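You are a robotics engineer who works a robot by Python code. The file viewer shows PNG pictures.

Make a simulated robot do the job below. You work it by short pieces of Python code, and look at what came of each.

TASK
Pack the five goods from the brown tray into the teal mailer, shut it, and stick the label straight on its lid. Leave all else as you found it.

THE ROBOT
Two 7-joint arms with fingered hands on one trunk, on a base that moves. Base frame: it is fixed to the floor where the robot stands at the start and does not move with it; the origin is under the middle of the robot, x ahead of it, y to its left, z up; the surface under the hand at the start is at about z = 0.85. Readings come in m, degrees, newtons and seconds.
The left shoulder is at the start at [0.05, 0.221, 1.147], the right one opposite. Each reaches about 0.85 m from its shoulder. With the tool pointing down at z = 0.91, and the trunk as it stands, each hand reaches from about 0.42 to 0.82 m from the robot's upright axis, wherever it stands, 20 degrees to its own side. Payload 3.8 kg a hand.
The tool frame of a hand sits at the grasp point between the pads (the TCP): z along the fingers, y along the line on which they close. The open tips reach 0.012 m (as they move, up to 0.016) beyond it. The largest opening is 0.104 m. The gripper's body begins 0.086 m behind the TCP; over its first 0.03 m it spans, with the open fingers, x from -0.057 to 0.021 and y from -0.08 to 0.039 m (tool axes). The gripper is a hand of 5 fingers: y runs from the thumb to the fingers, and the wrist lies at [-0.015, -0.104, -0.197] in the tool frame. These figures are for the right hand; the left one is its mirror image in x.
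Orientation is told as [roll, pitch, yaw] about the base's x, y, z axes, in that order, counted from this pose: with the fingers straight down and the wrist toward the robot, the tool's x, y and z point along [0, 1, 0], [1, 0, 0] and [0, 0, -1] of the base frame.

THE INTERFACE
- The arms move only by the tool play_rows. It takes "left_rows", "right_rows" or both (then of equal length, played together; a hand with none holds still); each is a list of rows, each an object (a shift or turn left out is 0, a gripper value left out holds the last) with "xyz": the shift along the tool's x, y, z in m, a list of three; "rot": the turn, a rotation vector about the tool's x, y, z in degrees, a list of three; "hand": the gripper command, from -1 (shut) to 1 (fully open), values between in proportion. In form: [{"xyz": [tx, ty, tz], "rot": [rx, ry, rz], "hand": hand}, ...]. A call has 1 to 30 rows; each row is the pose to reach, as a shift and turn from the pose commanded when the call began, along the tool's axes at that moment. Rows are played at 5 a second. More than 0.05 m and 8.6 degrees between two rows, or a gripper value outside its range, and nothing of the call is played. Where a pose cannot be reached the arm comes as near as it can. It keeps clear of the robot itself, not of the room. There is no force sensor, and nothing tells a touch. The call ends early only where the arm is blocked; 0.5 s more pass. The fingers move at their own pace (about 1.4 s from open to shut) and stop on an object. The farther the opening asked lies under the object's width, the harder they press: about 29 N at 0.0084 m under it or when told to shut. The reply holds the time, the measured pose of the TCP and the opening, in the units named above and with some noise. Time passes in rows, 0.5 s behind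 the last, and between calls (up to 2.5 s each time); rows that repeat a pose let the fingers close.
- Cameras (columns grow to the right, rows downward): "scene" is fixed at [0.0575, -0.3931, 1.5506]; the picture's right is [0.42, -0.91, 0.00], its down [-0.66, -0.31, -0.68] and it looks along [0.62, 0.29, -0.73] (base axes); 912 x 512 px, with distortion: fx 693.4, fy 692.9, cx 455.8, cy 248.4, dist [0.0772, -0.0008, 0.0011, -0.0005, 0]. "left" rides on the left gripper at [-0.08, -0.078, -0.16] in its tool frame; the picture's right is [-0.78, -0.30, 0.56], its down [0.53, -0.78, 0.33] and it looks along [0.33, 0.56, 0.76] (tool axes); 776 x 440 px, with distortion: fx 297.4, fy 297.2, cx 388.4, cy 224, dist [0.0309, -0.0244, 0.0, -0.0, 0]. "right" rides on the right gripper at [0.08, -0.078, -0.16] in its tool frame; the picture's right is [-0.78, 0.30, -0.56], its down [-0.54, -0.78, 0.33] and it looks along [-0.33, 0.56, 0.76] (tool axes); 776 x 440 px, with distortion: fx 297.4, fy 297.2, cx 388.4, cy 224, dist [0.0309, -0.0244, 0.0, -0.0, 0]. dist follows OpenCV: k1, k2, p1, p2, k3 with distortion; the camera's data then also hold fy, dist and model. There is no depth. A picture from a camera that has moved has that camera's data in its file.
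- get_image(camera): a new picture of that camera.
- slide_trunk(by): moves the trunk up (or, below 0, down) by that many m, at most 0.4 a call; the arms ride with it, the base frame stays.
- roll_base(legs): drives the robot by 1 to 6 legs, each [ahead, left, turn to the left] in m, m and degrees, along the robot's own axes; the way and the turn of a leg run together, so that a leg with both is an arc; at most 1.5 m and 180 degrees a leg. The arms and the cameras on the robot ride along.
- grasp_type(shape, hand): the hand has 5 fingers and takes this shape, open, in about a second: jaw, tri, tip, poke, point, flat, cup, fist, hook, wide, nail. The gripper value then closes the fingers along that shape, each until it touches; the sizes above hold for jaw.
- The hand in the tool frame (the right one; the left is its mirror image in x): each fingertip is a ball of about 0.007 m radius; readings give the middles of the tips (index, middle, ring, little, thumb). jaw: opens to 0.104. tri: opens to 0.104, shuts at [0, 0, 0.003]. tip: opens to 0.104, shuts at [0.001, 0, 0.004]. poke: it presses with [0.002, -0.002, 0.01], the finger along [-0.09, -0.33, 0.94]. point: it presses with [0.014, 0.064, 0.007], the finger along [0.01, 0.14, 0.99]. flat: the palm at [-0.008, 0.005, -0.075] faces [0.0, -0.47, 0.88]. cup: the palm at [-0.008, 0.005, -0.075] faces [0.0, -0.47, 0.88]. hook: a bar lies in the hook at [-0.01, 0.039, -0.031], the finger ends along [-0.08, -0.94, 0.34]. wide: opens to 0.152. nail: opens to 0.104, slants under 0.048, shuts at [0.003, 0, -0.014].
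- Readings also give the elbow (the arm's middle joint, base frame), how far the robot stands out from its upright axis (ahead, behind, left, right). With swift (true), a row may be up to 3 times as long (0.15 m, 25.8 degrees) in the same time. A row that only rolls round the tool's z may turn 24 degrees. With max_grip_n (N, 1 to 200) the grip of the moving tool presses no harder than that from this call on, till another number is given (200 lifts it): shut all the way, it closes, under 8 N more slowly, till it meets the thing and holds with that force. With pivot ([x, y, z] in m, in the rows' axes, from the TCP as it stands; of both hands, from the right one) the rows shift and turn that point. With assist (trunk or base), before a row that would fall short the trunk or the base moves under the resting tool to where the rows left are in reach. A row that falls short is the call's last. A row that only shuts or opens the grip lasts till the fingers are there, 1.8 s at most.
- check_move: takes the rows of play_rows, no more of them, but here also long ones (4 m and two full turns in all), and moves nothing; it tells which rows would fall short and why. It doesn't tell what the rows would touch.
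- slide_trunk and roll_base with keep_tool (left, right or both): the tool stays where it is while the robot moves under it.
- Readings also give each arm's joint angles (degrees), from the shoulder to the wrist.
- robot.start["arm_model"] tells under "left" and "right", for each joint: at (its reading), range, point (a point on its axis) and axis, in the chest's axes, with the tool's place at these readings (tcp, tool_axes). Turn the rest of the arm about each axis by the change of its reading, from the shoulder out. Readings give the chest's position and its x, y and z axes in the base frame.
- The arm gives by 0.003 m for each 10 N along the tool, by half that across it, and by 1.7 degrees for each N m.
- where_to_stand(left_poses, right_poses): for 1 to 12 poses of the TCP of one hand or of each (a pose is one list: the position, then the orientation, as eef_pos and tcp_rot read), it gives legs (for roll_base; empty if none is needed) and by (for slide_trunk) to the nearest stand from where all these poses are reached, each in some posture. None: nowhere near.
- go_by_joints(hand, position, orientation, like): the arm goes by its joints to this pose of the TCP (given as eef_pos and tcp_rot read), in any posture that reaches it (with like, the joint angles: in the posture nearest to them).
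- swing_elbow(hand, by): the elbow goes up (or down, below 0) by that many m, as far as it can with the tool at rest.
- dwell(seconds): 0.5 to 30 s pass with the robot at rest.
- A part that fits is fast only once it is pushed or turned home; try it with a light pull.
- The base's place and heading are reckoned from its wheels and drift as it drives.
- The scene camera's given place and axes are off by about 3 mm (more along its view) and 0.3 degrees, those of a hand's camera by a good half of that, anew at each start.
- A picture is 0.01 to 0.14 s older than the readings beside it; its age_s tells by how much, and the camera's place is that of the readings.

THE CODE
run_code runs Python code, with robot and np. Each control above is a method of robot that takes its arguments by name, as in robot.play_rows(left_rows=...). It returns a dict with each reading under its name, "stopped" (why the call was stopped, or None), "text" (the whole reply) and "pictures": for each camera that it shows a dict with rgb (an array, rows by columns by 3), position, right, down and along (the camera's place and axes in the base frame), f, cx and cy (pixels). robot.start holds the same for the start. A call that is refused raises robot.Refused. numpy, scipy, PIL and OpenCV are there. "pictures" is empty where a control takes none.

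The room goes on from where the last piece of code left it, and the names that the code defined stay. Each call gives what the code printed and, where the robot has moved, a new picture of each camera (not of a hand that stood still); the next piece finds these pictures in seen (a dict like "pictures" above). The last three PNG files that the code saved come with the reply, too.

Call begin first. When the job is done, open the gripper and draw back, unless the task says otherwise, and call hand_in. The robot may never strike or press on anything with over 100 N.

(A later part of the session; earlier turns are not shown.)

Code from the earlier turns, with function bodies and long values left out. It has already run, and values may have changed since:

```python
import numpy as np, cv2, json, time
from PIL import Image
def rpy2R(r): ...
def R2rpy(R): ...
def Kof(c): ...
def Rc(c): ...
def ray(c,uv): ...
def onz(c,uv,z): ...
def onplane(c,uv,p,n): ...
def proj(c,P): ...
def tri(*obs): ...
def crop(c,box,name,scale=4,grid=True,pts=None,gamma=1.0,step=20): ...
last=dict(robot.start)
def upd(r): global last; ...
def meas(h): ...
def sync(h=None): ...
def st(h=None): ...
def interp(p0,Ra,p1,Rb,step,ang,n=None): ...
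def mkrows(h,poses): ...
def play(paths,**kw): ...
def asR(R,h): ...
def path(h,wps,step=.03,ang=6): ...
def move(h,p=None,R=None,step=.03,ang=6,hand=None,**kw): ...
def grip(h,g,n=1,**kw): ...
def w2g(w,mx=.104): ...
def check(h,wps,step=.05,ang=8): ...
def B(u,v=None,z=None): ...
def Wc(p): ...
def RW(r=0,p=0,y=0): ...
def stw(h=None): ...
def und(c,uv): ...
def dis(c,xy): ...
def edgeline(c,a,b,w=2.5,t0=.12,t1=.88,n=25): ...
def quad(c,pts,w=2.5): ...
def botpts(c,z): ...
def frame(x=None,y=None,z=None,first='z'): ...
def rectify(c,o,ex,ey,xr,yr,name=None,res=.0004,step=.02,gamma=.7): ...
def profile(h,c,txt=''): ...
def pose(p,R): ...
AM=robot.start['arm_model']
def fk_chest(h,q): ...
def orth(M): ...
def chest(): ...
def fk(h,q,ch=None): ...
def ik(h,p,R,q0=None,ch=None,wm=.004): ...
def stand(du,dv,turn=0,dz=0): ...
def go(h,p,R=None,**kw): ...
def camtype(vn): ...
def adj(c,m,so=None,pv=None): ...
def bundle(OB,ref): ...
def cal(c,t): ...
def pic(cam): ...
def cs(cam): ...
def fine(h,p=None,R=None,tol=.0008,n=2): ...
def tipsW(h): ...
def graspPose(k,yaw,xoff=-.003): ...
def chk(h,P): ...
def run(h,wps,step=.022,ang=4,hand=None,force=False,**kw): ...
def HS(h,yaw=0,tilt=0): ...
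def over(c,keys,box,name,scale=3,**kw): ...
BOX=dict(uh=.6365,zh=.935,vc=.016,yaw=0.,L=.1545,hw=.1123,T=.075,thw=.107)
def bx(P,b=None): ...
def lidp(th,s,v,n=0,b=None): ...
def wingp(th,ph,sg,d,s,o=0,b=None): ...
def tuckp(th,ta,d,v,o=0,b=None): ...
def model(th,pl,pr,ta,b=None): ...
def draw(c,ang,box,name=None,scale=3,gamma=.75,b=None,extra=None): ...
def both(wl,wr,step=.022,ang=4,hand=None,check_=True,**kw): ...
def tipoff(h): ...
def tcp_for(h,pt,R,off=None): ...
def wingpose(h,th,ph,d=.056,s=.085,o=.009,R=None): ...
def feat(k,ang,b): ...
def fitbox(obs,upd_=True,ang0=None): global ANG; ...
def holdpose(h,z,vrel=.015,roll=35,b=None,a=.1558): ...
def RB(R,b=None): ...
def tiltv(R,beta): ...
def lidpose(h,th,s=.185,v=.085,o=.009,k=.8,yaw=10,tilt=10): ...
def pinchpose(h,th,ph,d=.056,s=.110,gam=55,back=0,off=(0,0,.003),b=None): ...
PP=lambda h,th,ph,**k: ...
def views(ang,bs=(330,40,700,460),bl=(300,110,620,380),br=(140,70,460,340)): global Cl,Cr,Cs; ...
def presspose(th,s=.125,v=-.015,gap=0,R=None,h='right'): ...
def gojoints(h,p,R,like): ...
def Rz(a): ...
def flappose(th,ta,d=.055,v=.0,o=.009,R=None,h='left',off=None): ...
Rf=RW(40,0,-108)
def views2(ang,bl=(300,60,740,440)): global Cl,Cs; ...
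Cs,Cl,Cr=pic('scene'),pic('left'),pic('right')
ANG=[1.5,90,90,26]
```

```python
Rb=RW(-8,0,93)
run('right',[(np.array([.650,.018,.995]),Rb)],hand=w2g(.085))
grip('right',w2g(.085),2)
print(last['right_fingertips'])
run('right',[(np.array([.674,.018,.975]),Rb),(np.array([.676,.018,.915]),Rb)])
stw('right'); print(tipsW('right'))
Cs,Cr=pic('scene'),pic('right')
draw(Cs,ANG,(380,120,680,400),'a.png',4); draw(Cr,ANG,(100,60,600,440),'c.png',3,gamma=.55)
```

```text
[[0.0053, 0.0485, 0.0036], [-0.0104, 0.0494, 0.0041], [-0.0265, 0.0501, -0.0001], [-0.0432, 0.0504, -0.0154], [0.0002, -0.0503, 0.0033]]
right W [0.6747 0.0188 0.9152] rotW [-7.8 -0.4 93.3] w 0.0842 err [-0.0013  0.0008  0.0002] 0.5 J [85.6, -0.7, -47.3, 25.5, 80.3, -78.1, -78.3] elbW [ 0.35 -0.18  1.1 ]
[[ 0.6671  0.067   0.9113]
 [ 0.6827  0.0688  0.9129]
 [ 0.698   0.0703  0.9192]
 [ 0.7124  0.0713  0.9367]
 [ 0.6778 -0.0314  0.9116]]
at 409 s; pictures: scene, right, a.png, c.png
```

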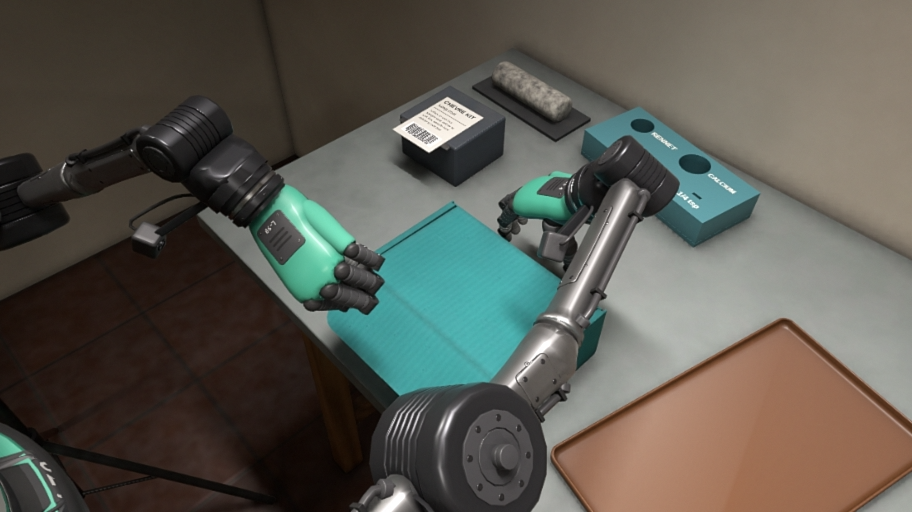

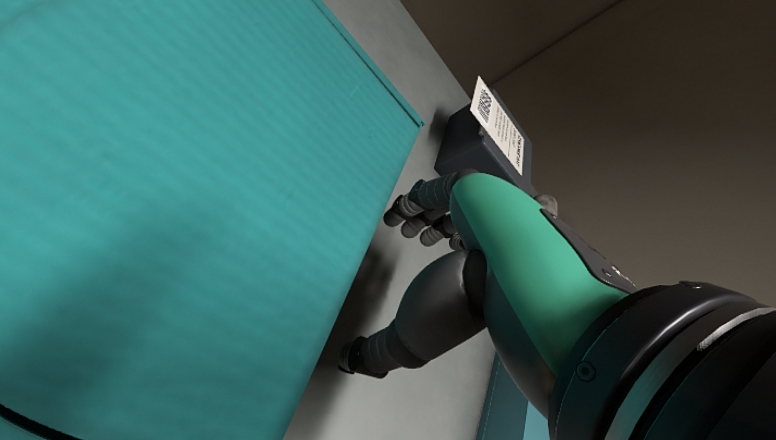

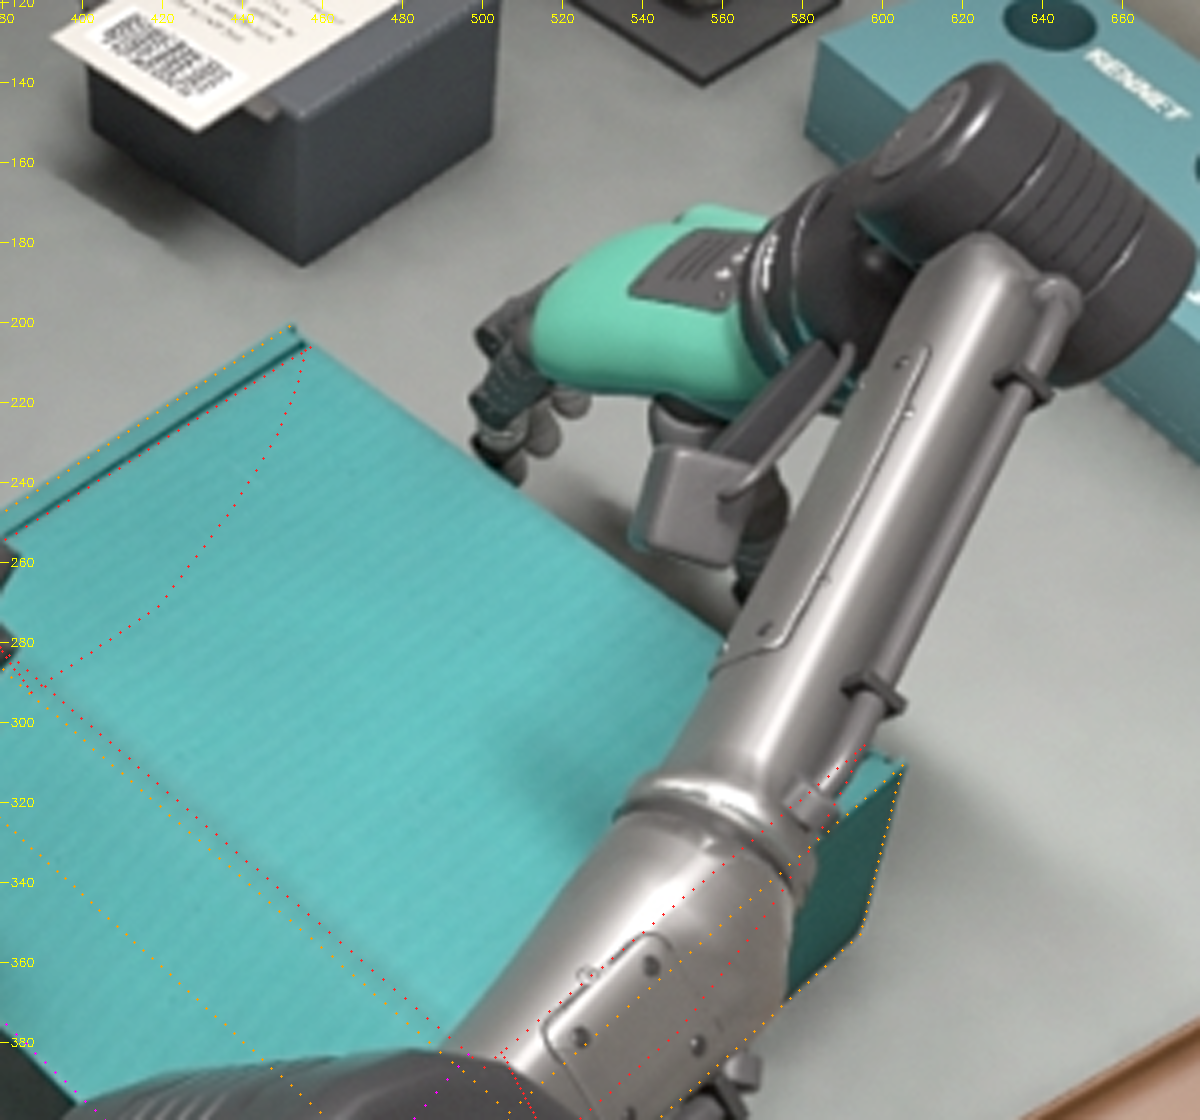

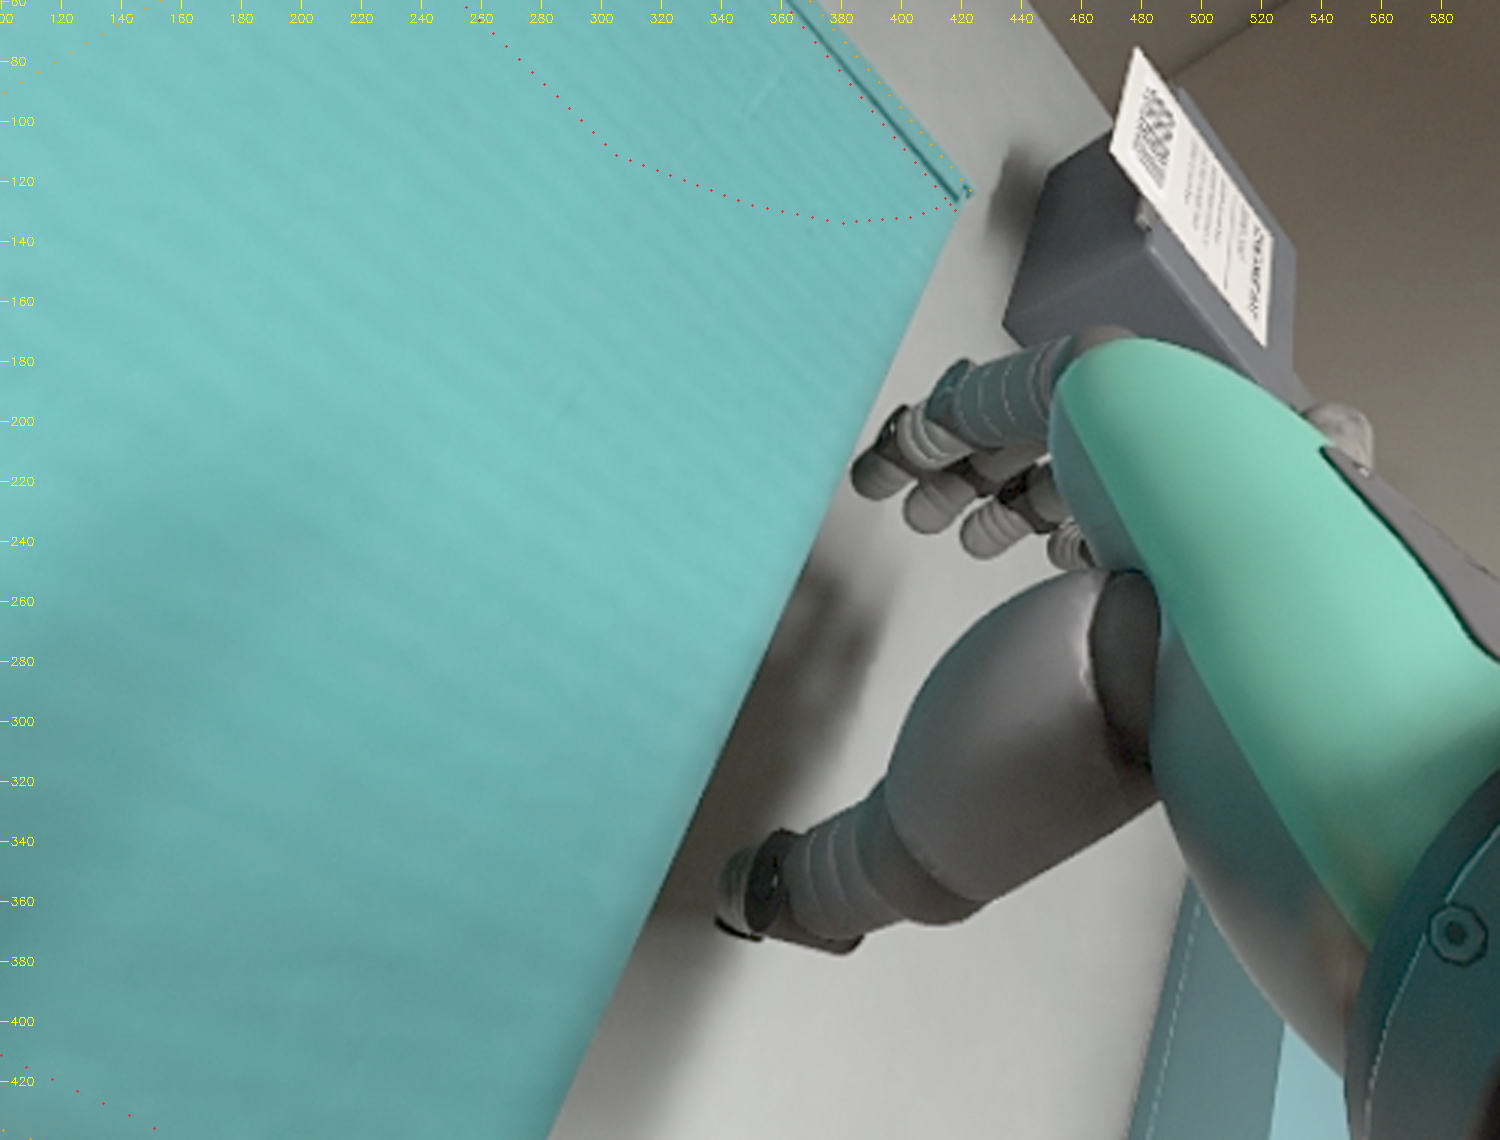

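```python
Rb=RW(-8,0,88)
run('right',[(np.array([.668,.018,.913]),Rb),(np.array([.653,.018,.913]),Rb)],step=.006)
r=upd(robot.swing_elbow(hand='right',by=-.05)); print(r['stopped'])
stw('right'); print(tipsW('right'))
Cs,Cr,Cl=pic('scene'),pic('right'),pic('left')
b=dict(BOX); b.update(uh=.6365,yaw=0)
draw(Cs,ANG,(300,150,660,470),'a.png',4,b=b); draw(Cr,ANG,(0,0,560,440),'c.png',3,gamma=.55,b=b); draw(Cl,ANG,(360,140,720,440),'b.png',4,gamma=.55,b=b)
```

```text
None
right W [0.6528 0.0177 0.9128] rotW [-7.8 -0.4 88.3] w 0.084 err [-0.0002 -0.0003 -0.0002] 0.5 J [68.0, -6.9, -11.2, 50.0, 40.2, -90.6, -70.3] elbW [ 0.33 -0.16  1.03]
[[ 0.6495  0.0664  0.9089]
 [ 0.6658  0.0673  0.9107]
 [ 0.6805  0.067   0.9168]
 [ 0.695   0.0668  0.9343]
 [ 0.6515 -0.0325  0.9092]]
at 412 s; pictures: scene, right, a.png, c.png, b.png
```

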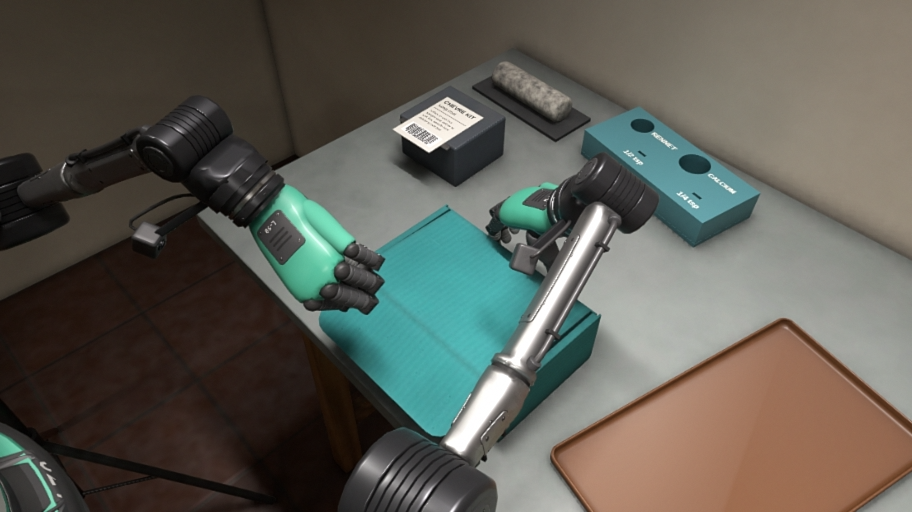

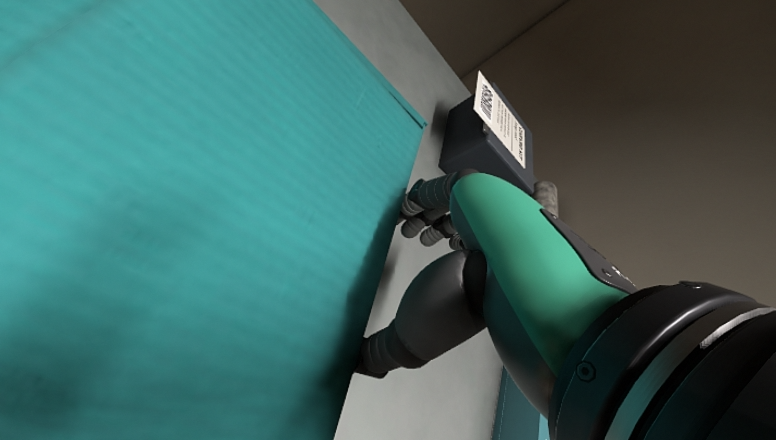

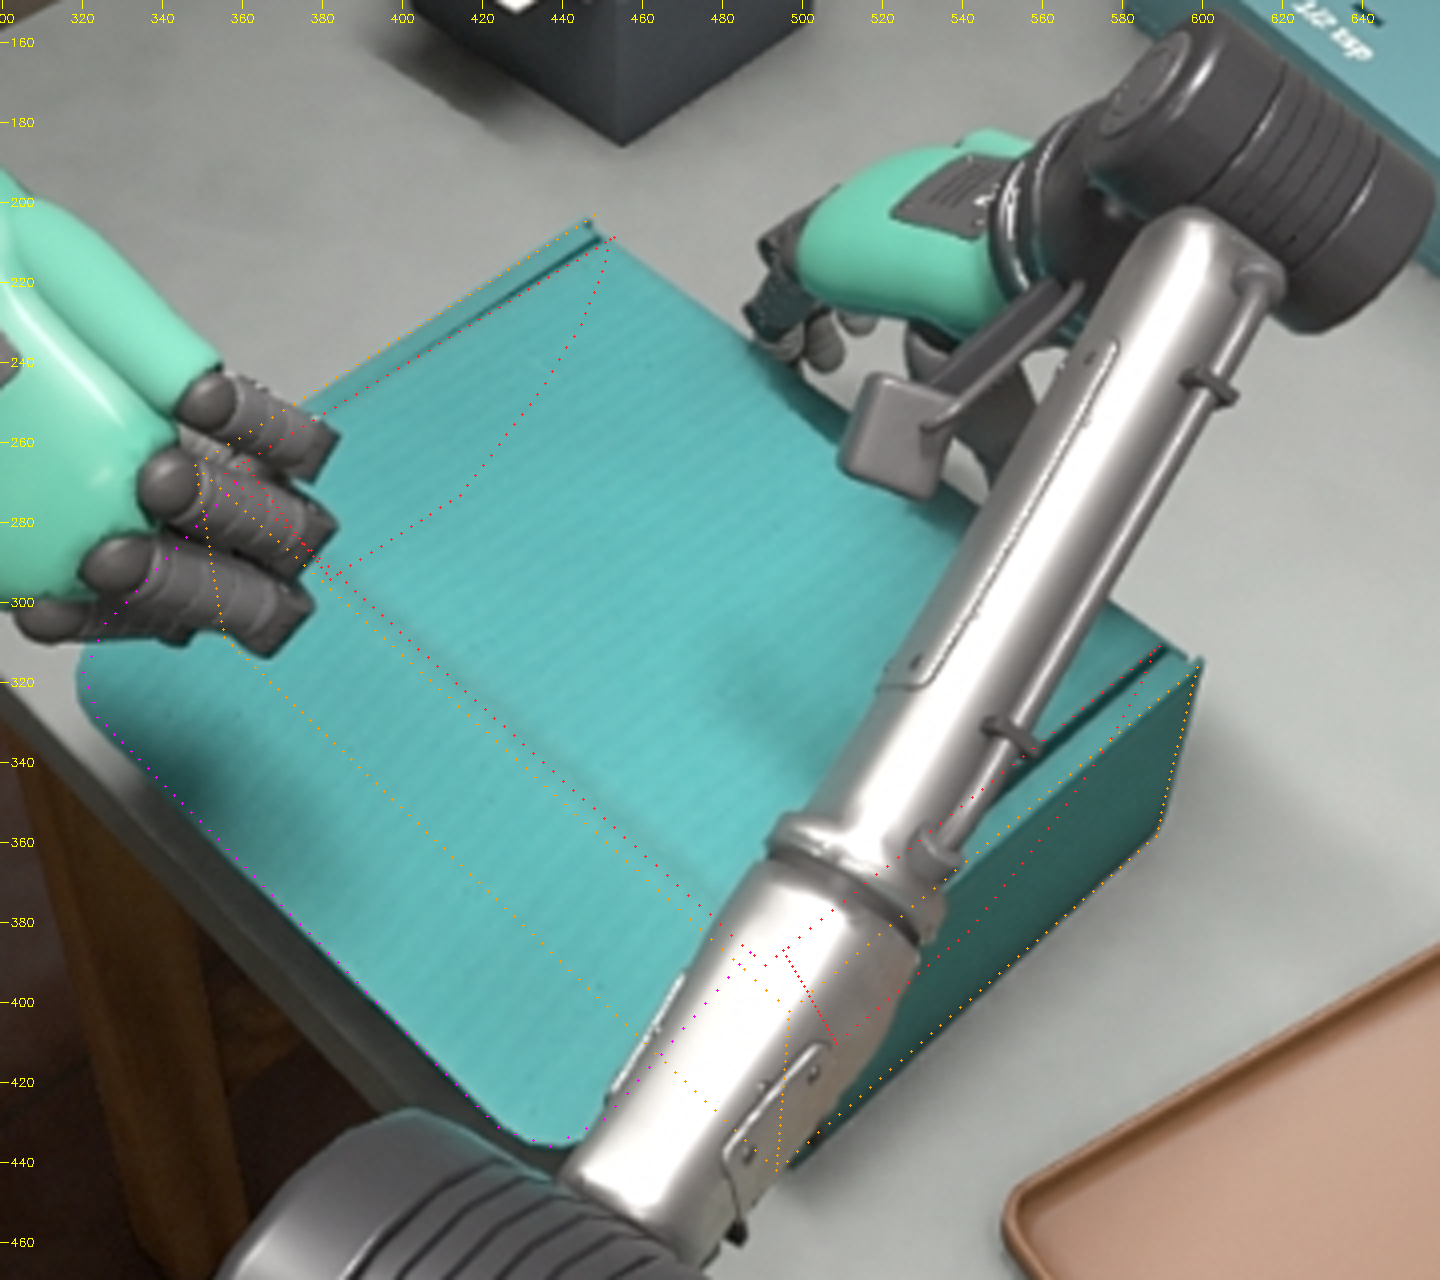

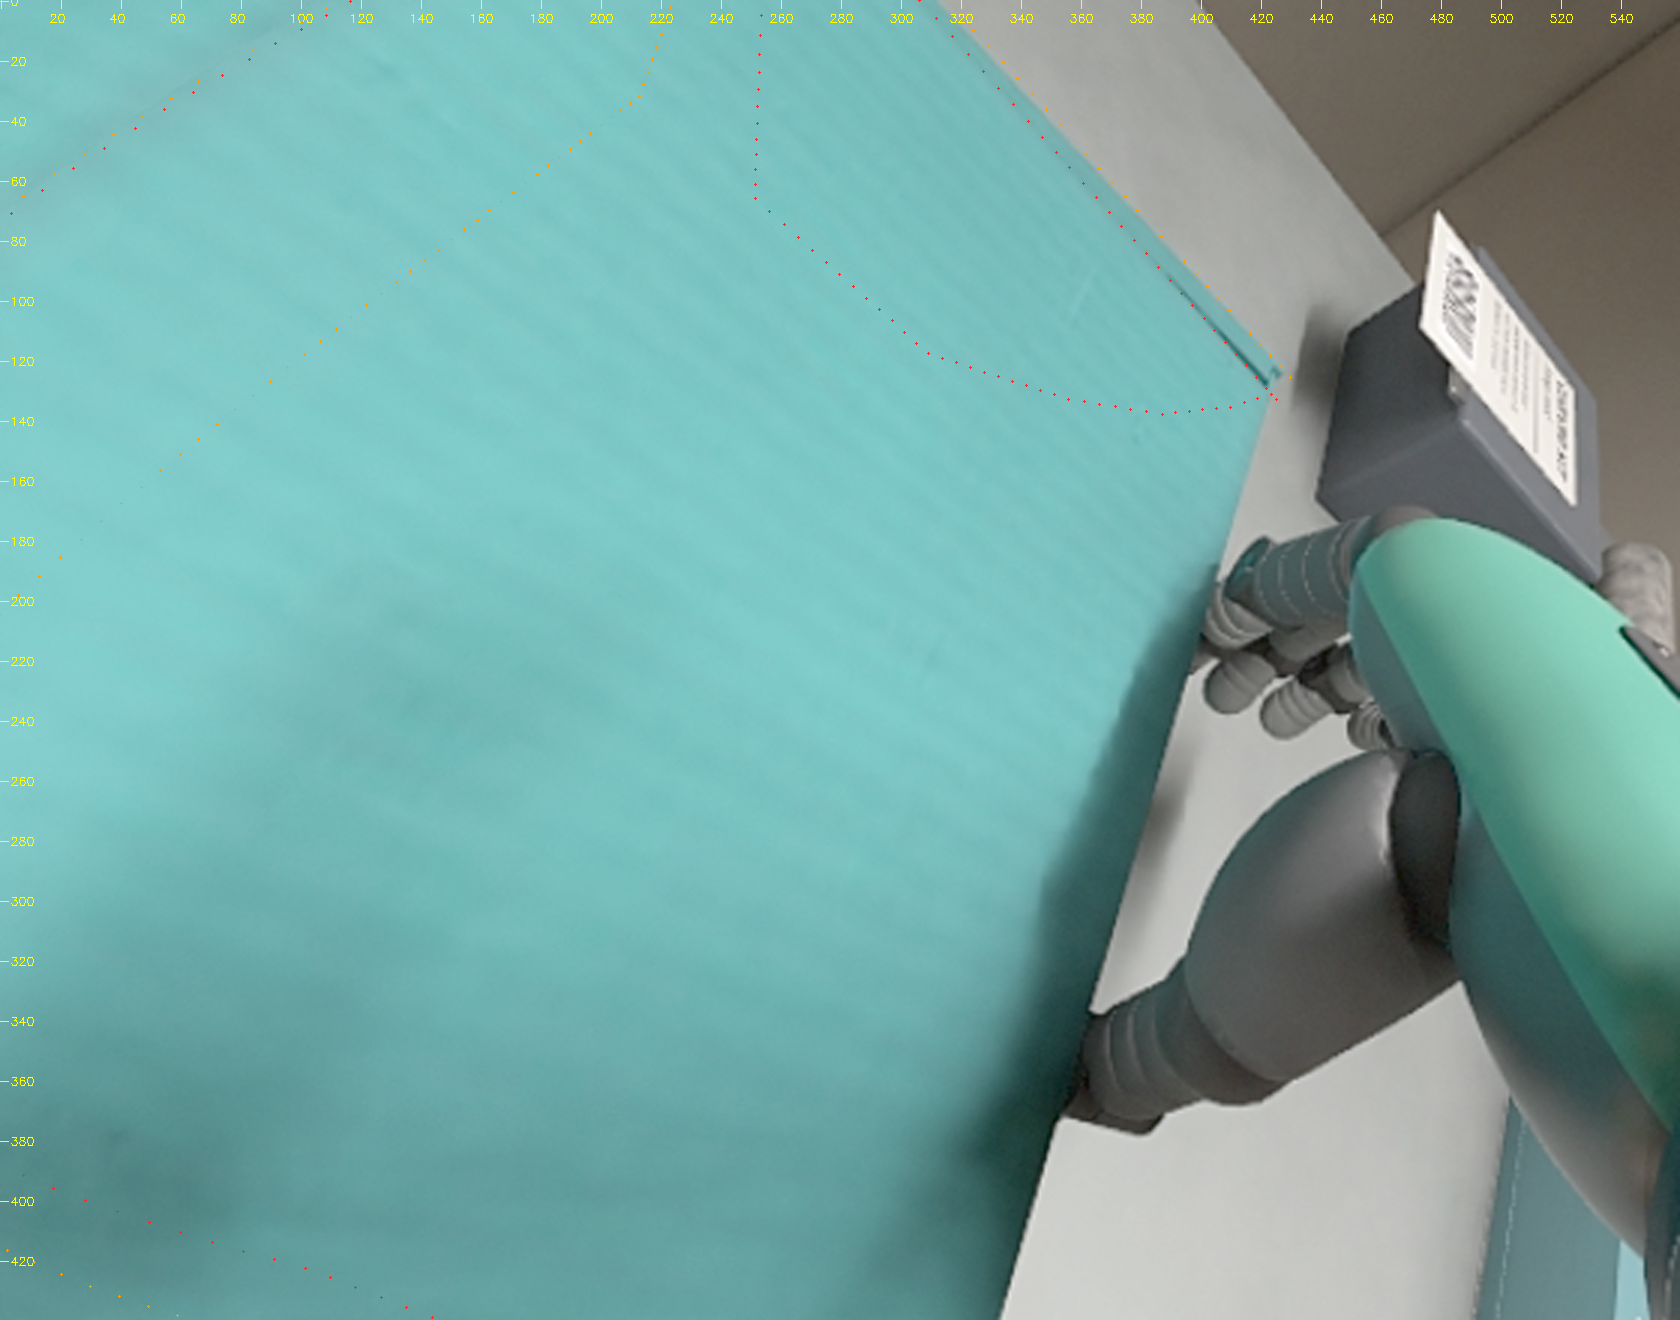

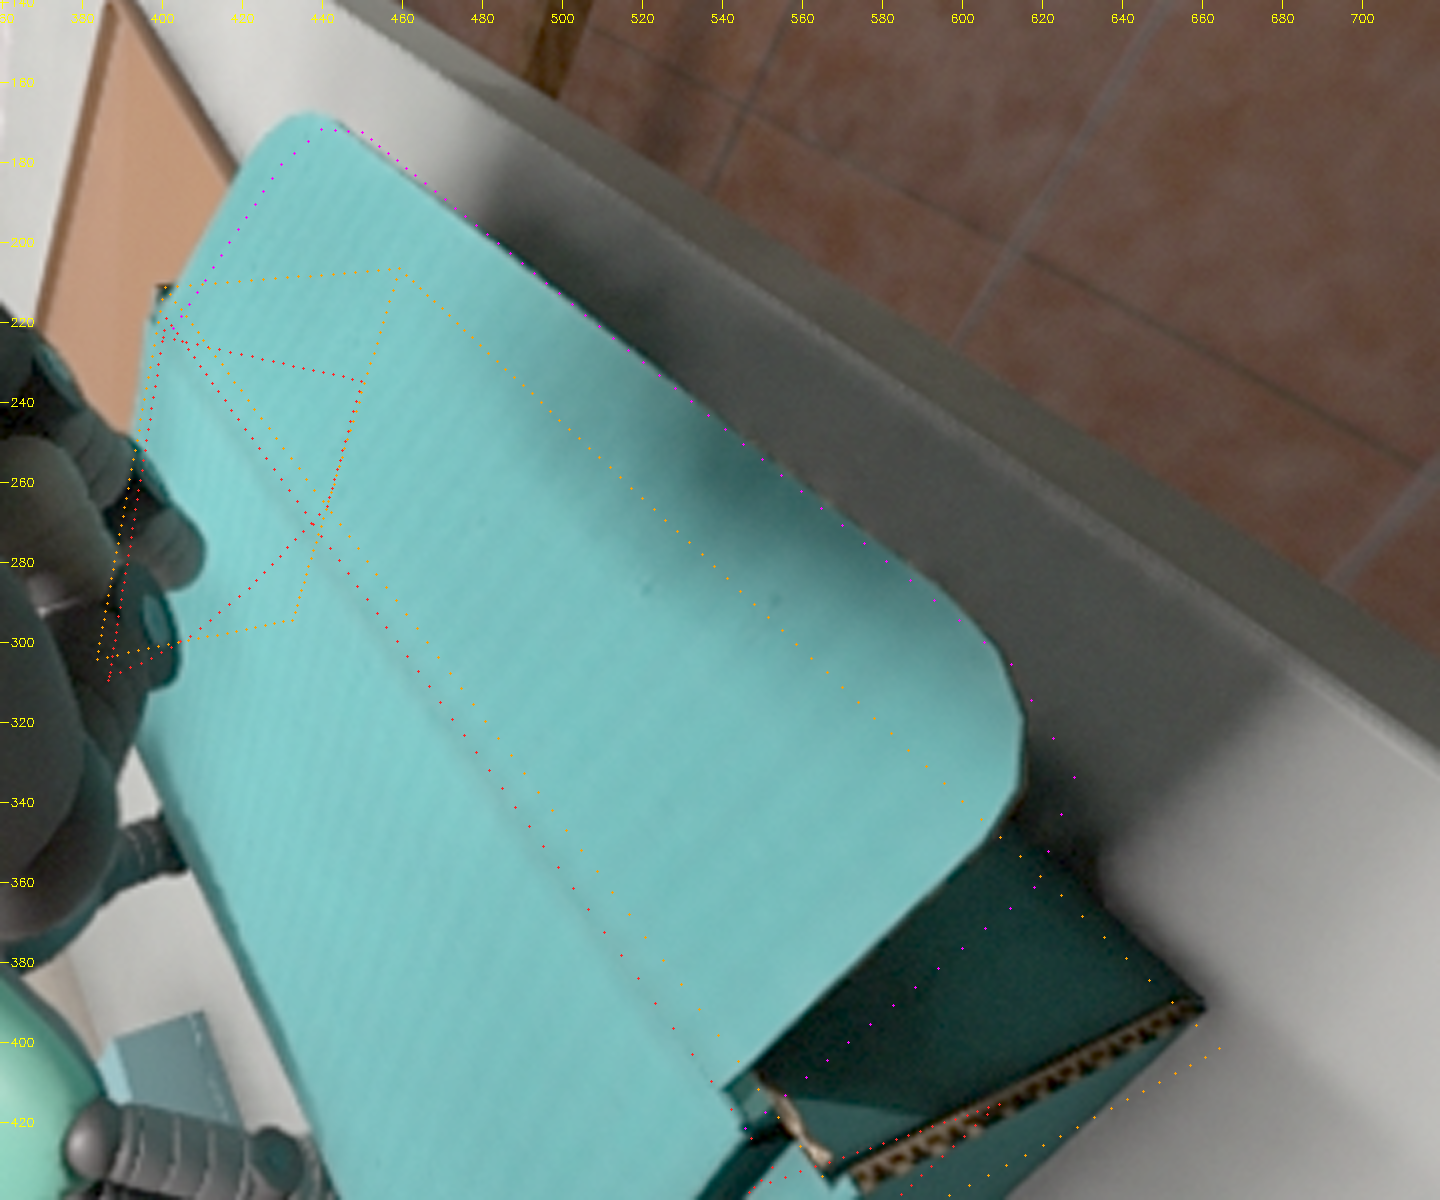

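```python
x=fitbox([(Cs,{'BLt':(447,204),'BRt':(600,315)}),(Cr,{'BLt':(427,124)}),(Cl,{'FRt':(398.5,211),'FLb':(661,391),'FLt':(569,440)})],ang0=[3,90,90,26])
r=upd(robot.swing_elbow(hand='right',by=.10)); print(r['stopped'])
stw()
Cs=pic('scene')
draw(Cs,(3,90,90,26),(300,150,660,470),'a.png',4)
# finger geometry along the planned path
for th,ta,d in [(3,26,.06),(3,55,.06),(5,65,.06),(8,76,.06),(15,86,.06),(25,96,.06),(33,103,.06),(33,108,.06)]:
    p,R=flappose(th,ta,d); q,e,m,pts=ik('left',B(p),R)
    print(th,ta,tuckp(th,ta,d,0,.009).round(4),q.round(0),round(e,4),round(m,1))
print('finger dir W',Wc(Rf@np.array([.09,-.33,.94])),'tool axes',Wc(Rf.T))
```

```text
uh 0.6366 vc 0.0185 yaw 1.2 | lid 3.0 wL 90.0 wR 90.0 tuck 26.0 max res 3.5
None
left W [0.4348 0.042  1.0072] rotW [  39.9   -0.1 -107.8] w 0.0 err [-0.0014  0.0007  0.0007] 0.2 J [50.6, 44.0, -36.6, 132.7, 73.9, -69.8, -53.8] elbW [0.22 0.43 1.  ]
right W [0.6531 0.018  0.9136] rotW [-8.  -0.1 88.3] w 0.084 err [ 0.0001 -0.      0.0006] 0.3 J [93.1, 15.2, -86.8, 50.0, 113.4, -61.5, -63.4] elbW [ 0.35 -0.26  1.12]
3 26 [0.4236 0.0139 0.9279] [ 58.  52. -60. 133.  66. -51. -49.] 0.0001 10.9
3 55 [0.4383 0.0142 0.9013] [ 54.  50. -59. 129.  65. -50. -54.] 0.0001 15.0
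5 65 [0.445  0.0144 0.901 ] [ 54.  50. -59. 128.  65. -49. -55.] 0.0001 16.4
8 76 [0.4528 0.0146 0.9042] [ 55.  49. -59. 126.  67. -50. -56.] 0.0 17.8
15 86 [0.4594 0.0147 0.9212] [ 59.  49. -60. 126.  69. -51. -55.] 0.0 18.4
25 96 [0.4686 0.0149 0.9465] [ 64.  49. -60. 124.  73. -52. -55.] 0.0 19.6
33 103 [0.4781 0.0151 0.9658] [ 68.  48. -60. 123.  77. -53. -55.] 0.0 21.4
33 108 [0.4829 0.0152 0.9635] [ 67.  47. -60. 122.  77. -53. -56.] 0.0 22.4
finger dir W [ 0.7422  0.1058 -0.6622] tool axes [[ 0.7286 -0.2367  0.6428]
 [-0.309  -0.9511  0.    ]
 [ 0.6113 -0.1986 -0.766 ]]
at 414 s; pictures: scene, a.png
```

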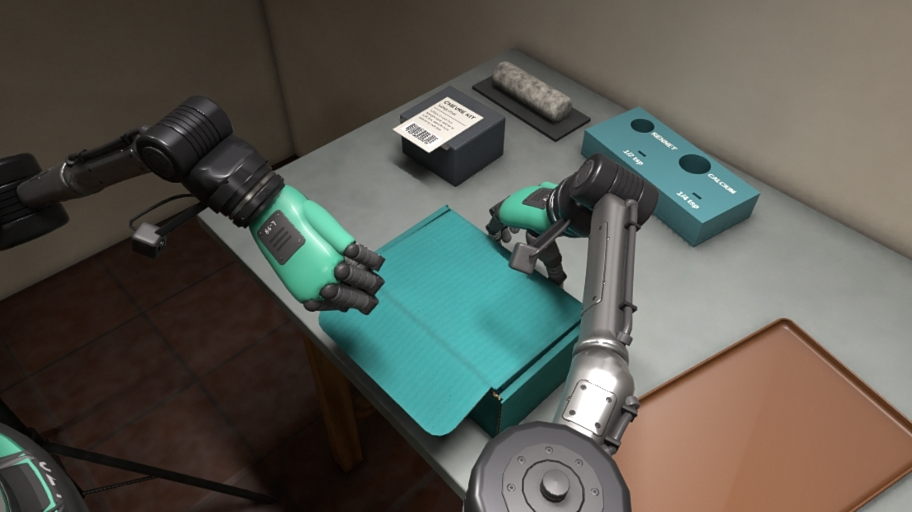

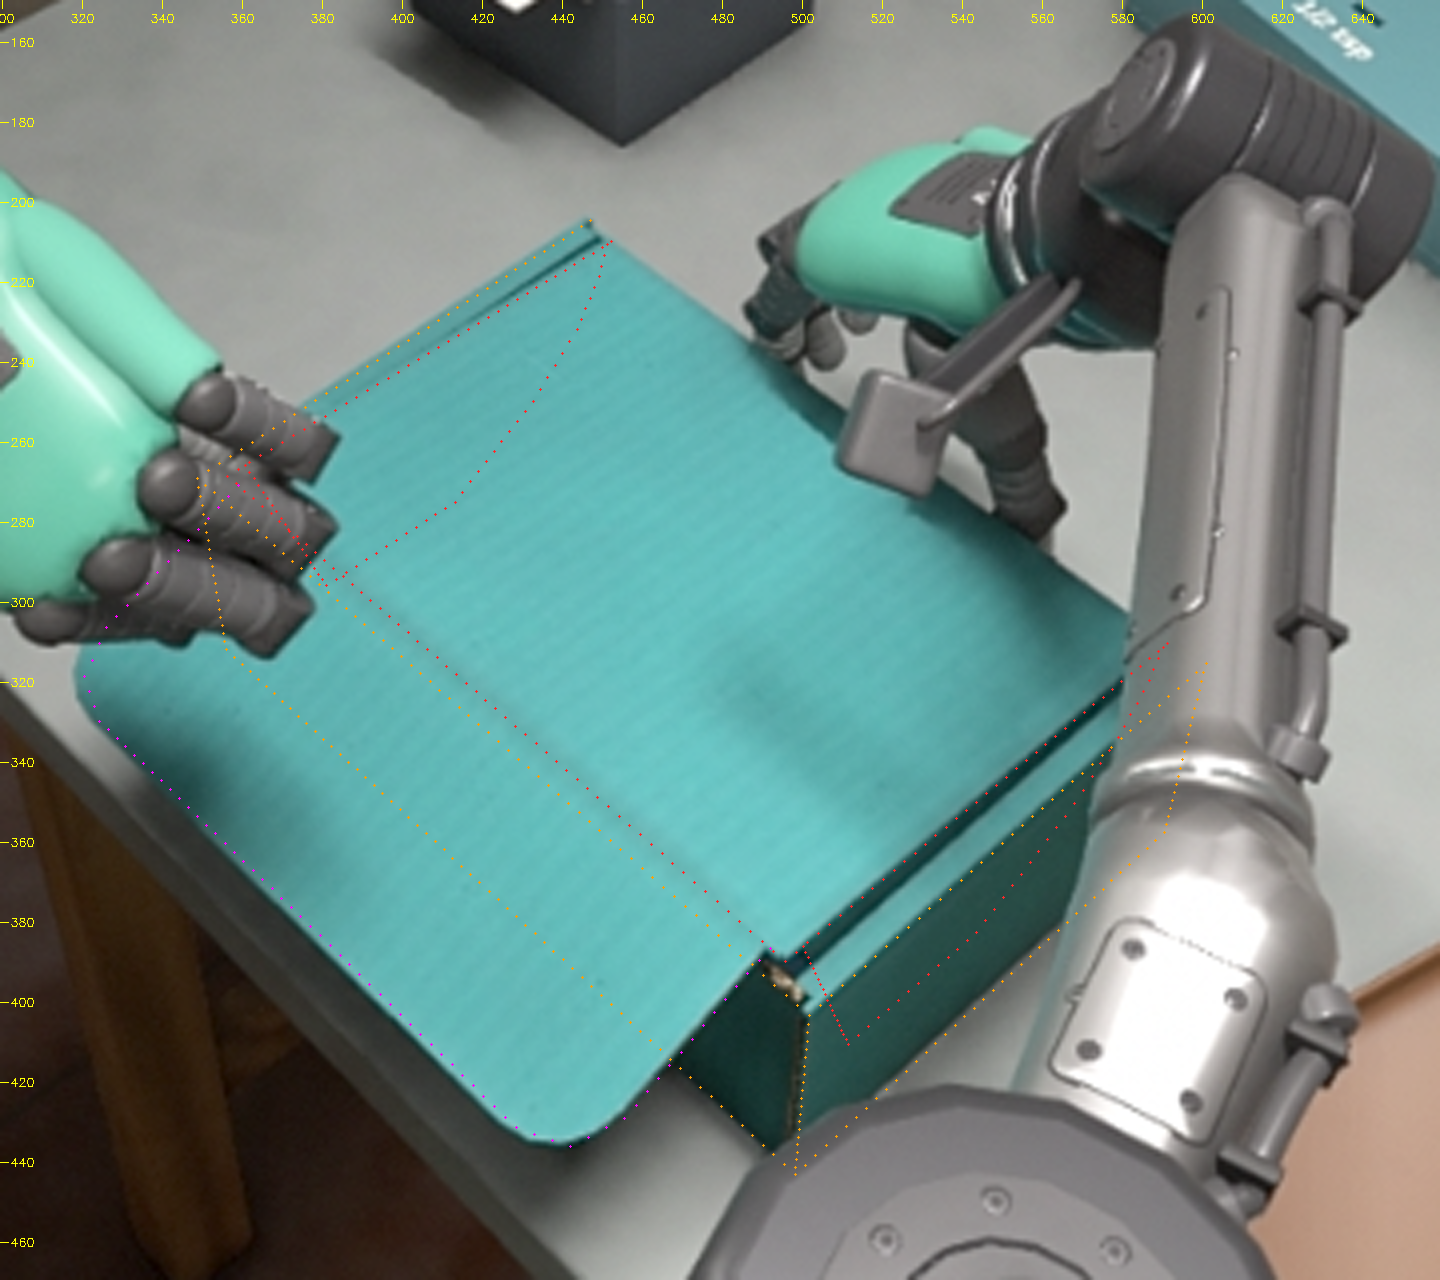

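```python
BOX.update(uh=.6360,vc=.0192,yaw=.8)
ok=run('left',[flappose(3,26,.06,o=.03),flappose(3,26,.06,o=.012)])
ok=ok and run('left',[flappose(2,t,.06) for t in (30,38,46,54)]+[flappose(3,62,.06),flappose(4,70,.06)],step=.006)
stw()
views2((4,90,90,70))
```

```text
left W [0.4463 0.0204 0.9051] rotW [  40.1   -0.4 -108.1] w 0.0 err [-0.0032 -0.0012  0.0058] 0.4 J [40.6, 43.0, -45.6, 127.2, 62.8, -57.9, -61.1] elbW [0.2  0.42 0.97]
right W [0.6532 0.0177 0.9131] rotW [-8.  -0.3 88.1] w 0.0841 err [ 0.0002 -0.0003  0.0001] 0.3 J [93.0, 14.9, -86.6, 49.3, 113.4, -61.8, -63.5] elbW [ 0.35 -0.25  1.12]
at 418 s; pictures: scene, left, a.png, b.png
```

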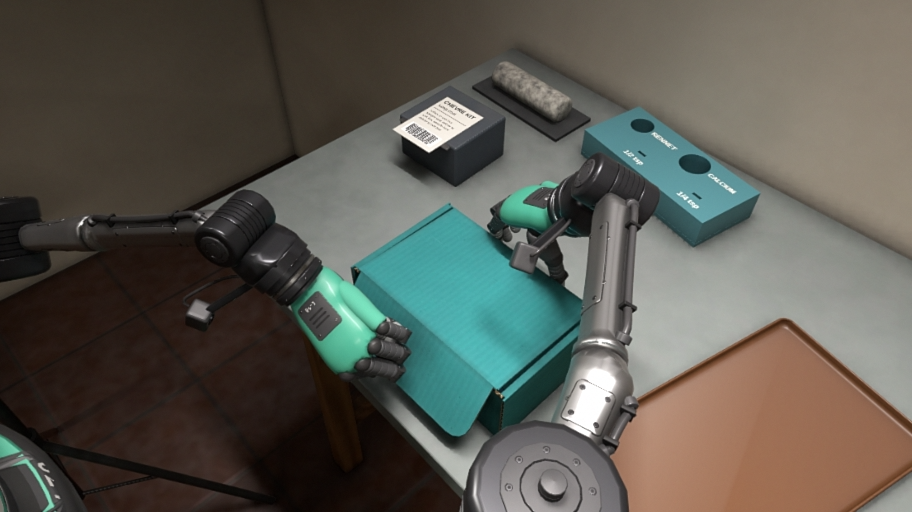

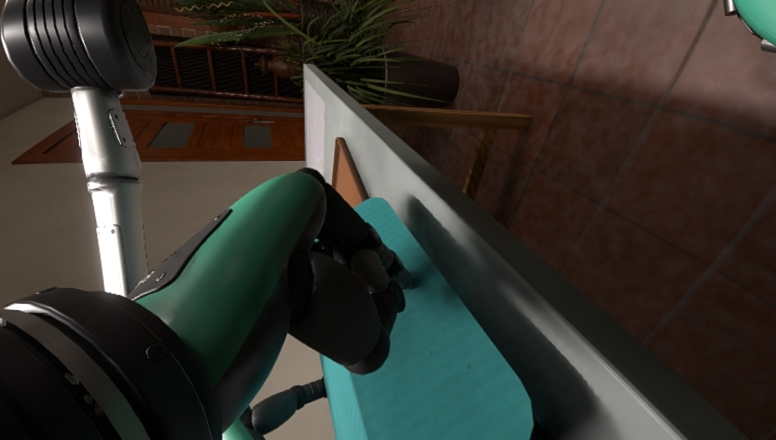

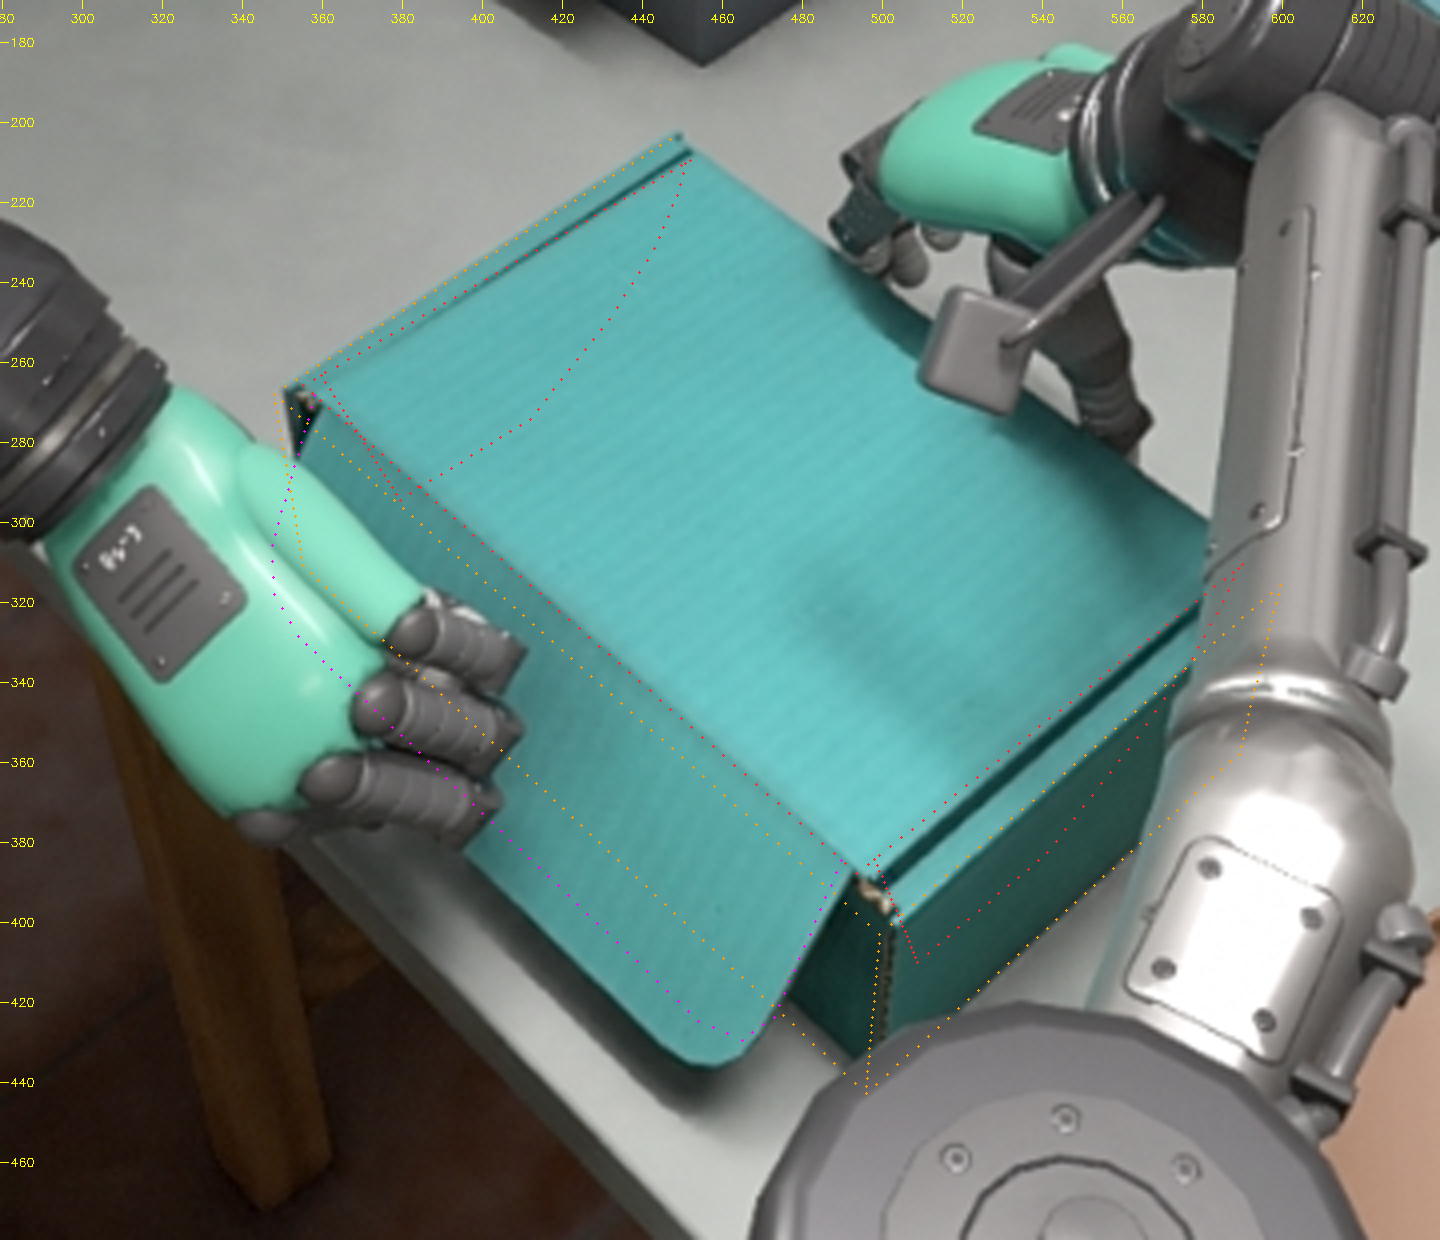

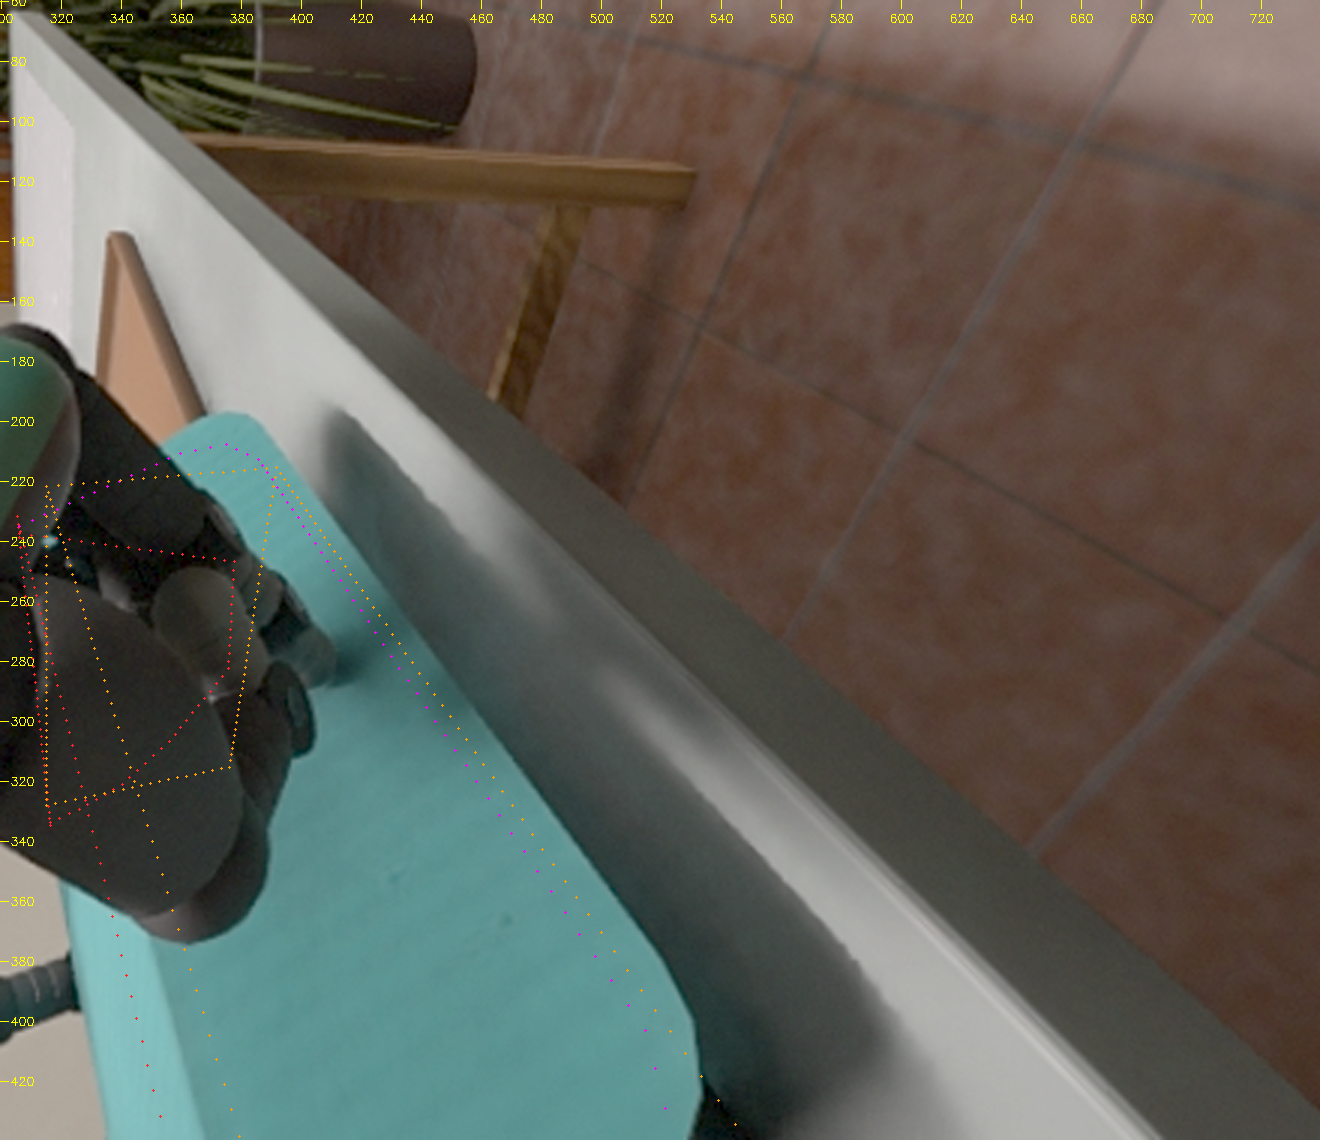

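```python
print(tipsW('left')[0], last['left_fingertips'][0])
ok=run('left',[flappose(2,55,.055,o=.012),flappose(2,40,.06,o=.015),flappose(2,30,.075,o=.025)],step=.008)
upd(robot.dwell(seconds=2))
stw()
views2((3,90,90,38))
```

```text
[0.4464 0.0209 0.901 ] [-0.0027, -0.0006, 0.0031]
left W [0.4037 0.02   0.9327] rotW [  40.    -0.2 -107.9] w 0.0 err [-0.0002 -0.0009  0.0008] 0.2 J [40.1, 45.7, -44.0, 137.3, 60.5, -61.7, -52.7] elbW [0.19 0.43 0.97]
right W [0.6529 0.0185 0.913 ] rotW [-7.9 -0.3 88.1] w 0.0846 err [-0.0001  0.0005  0.    ] 0.3 J [93.0, 15.1, -86.7, 49.9, 113.3, -61.6, -63.3] elbW [ 0.35 -0.25  1.12]
at 423 s; pictures: scene, left, a.png, b.png
```

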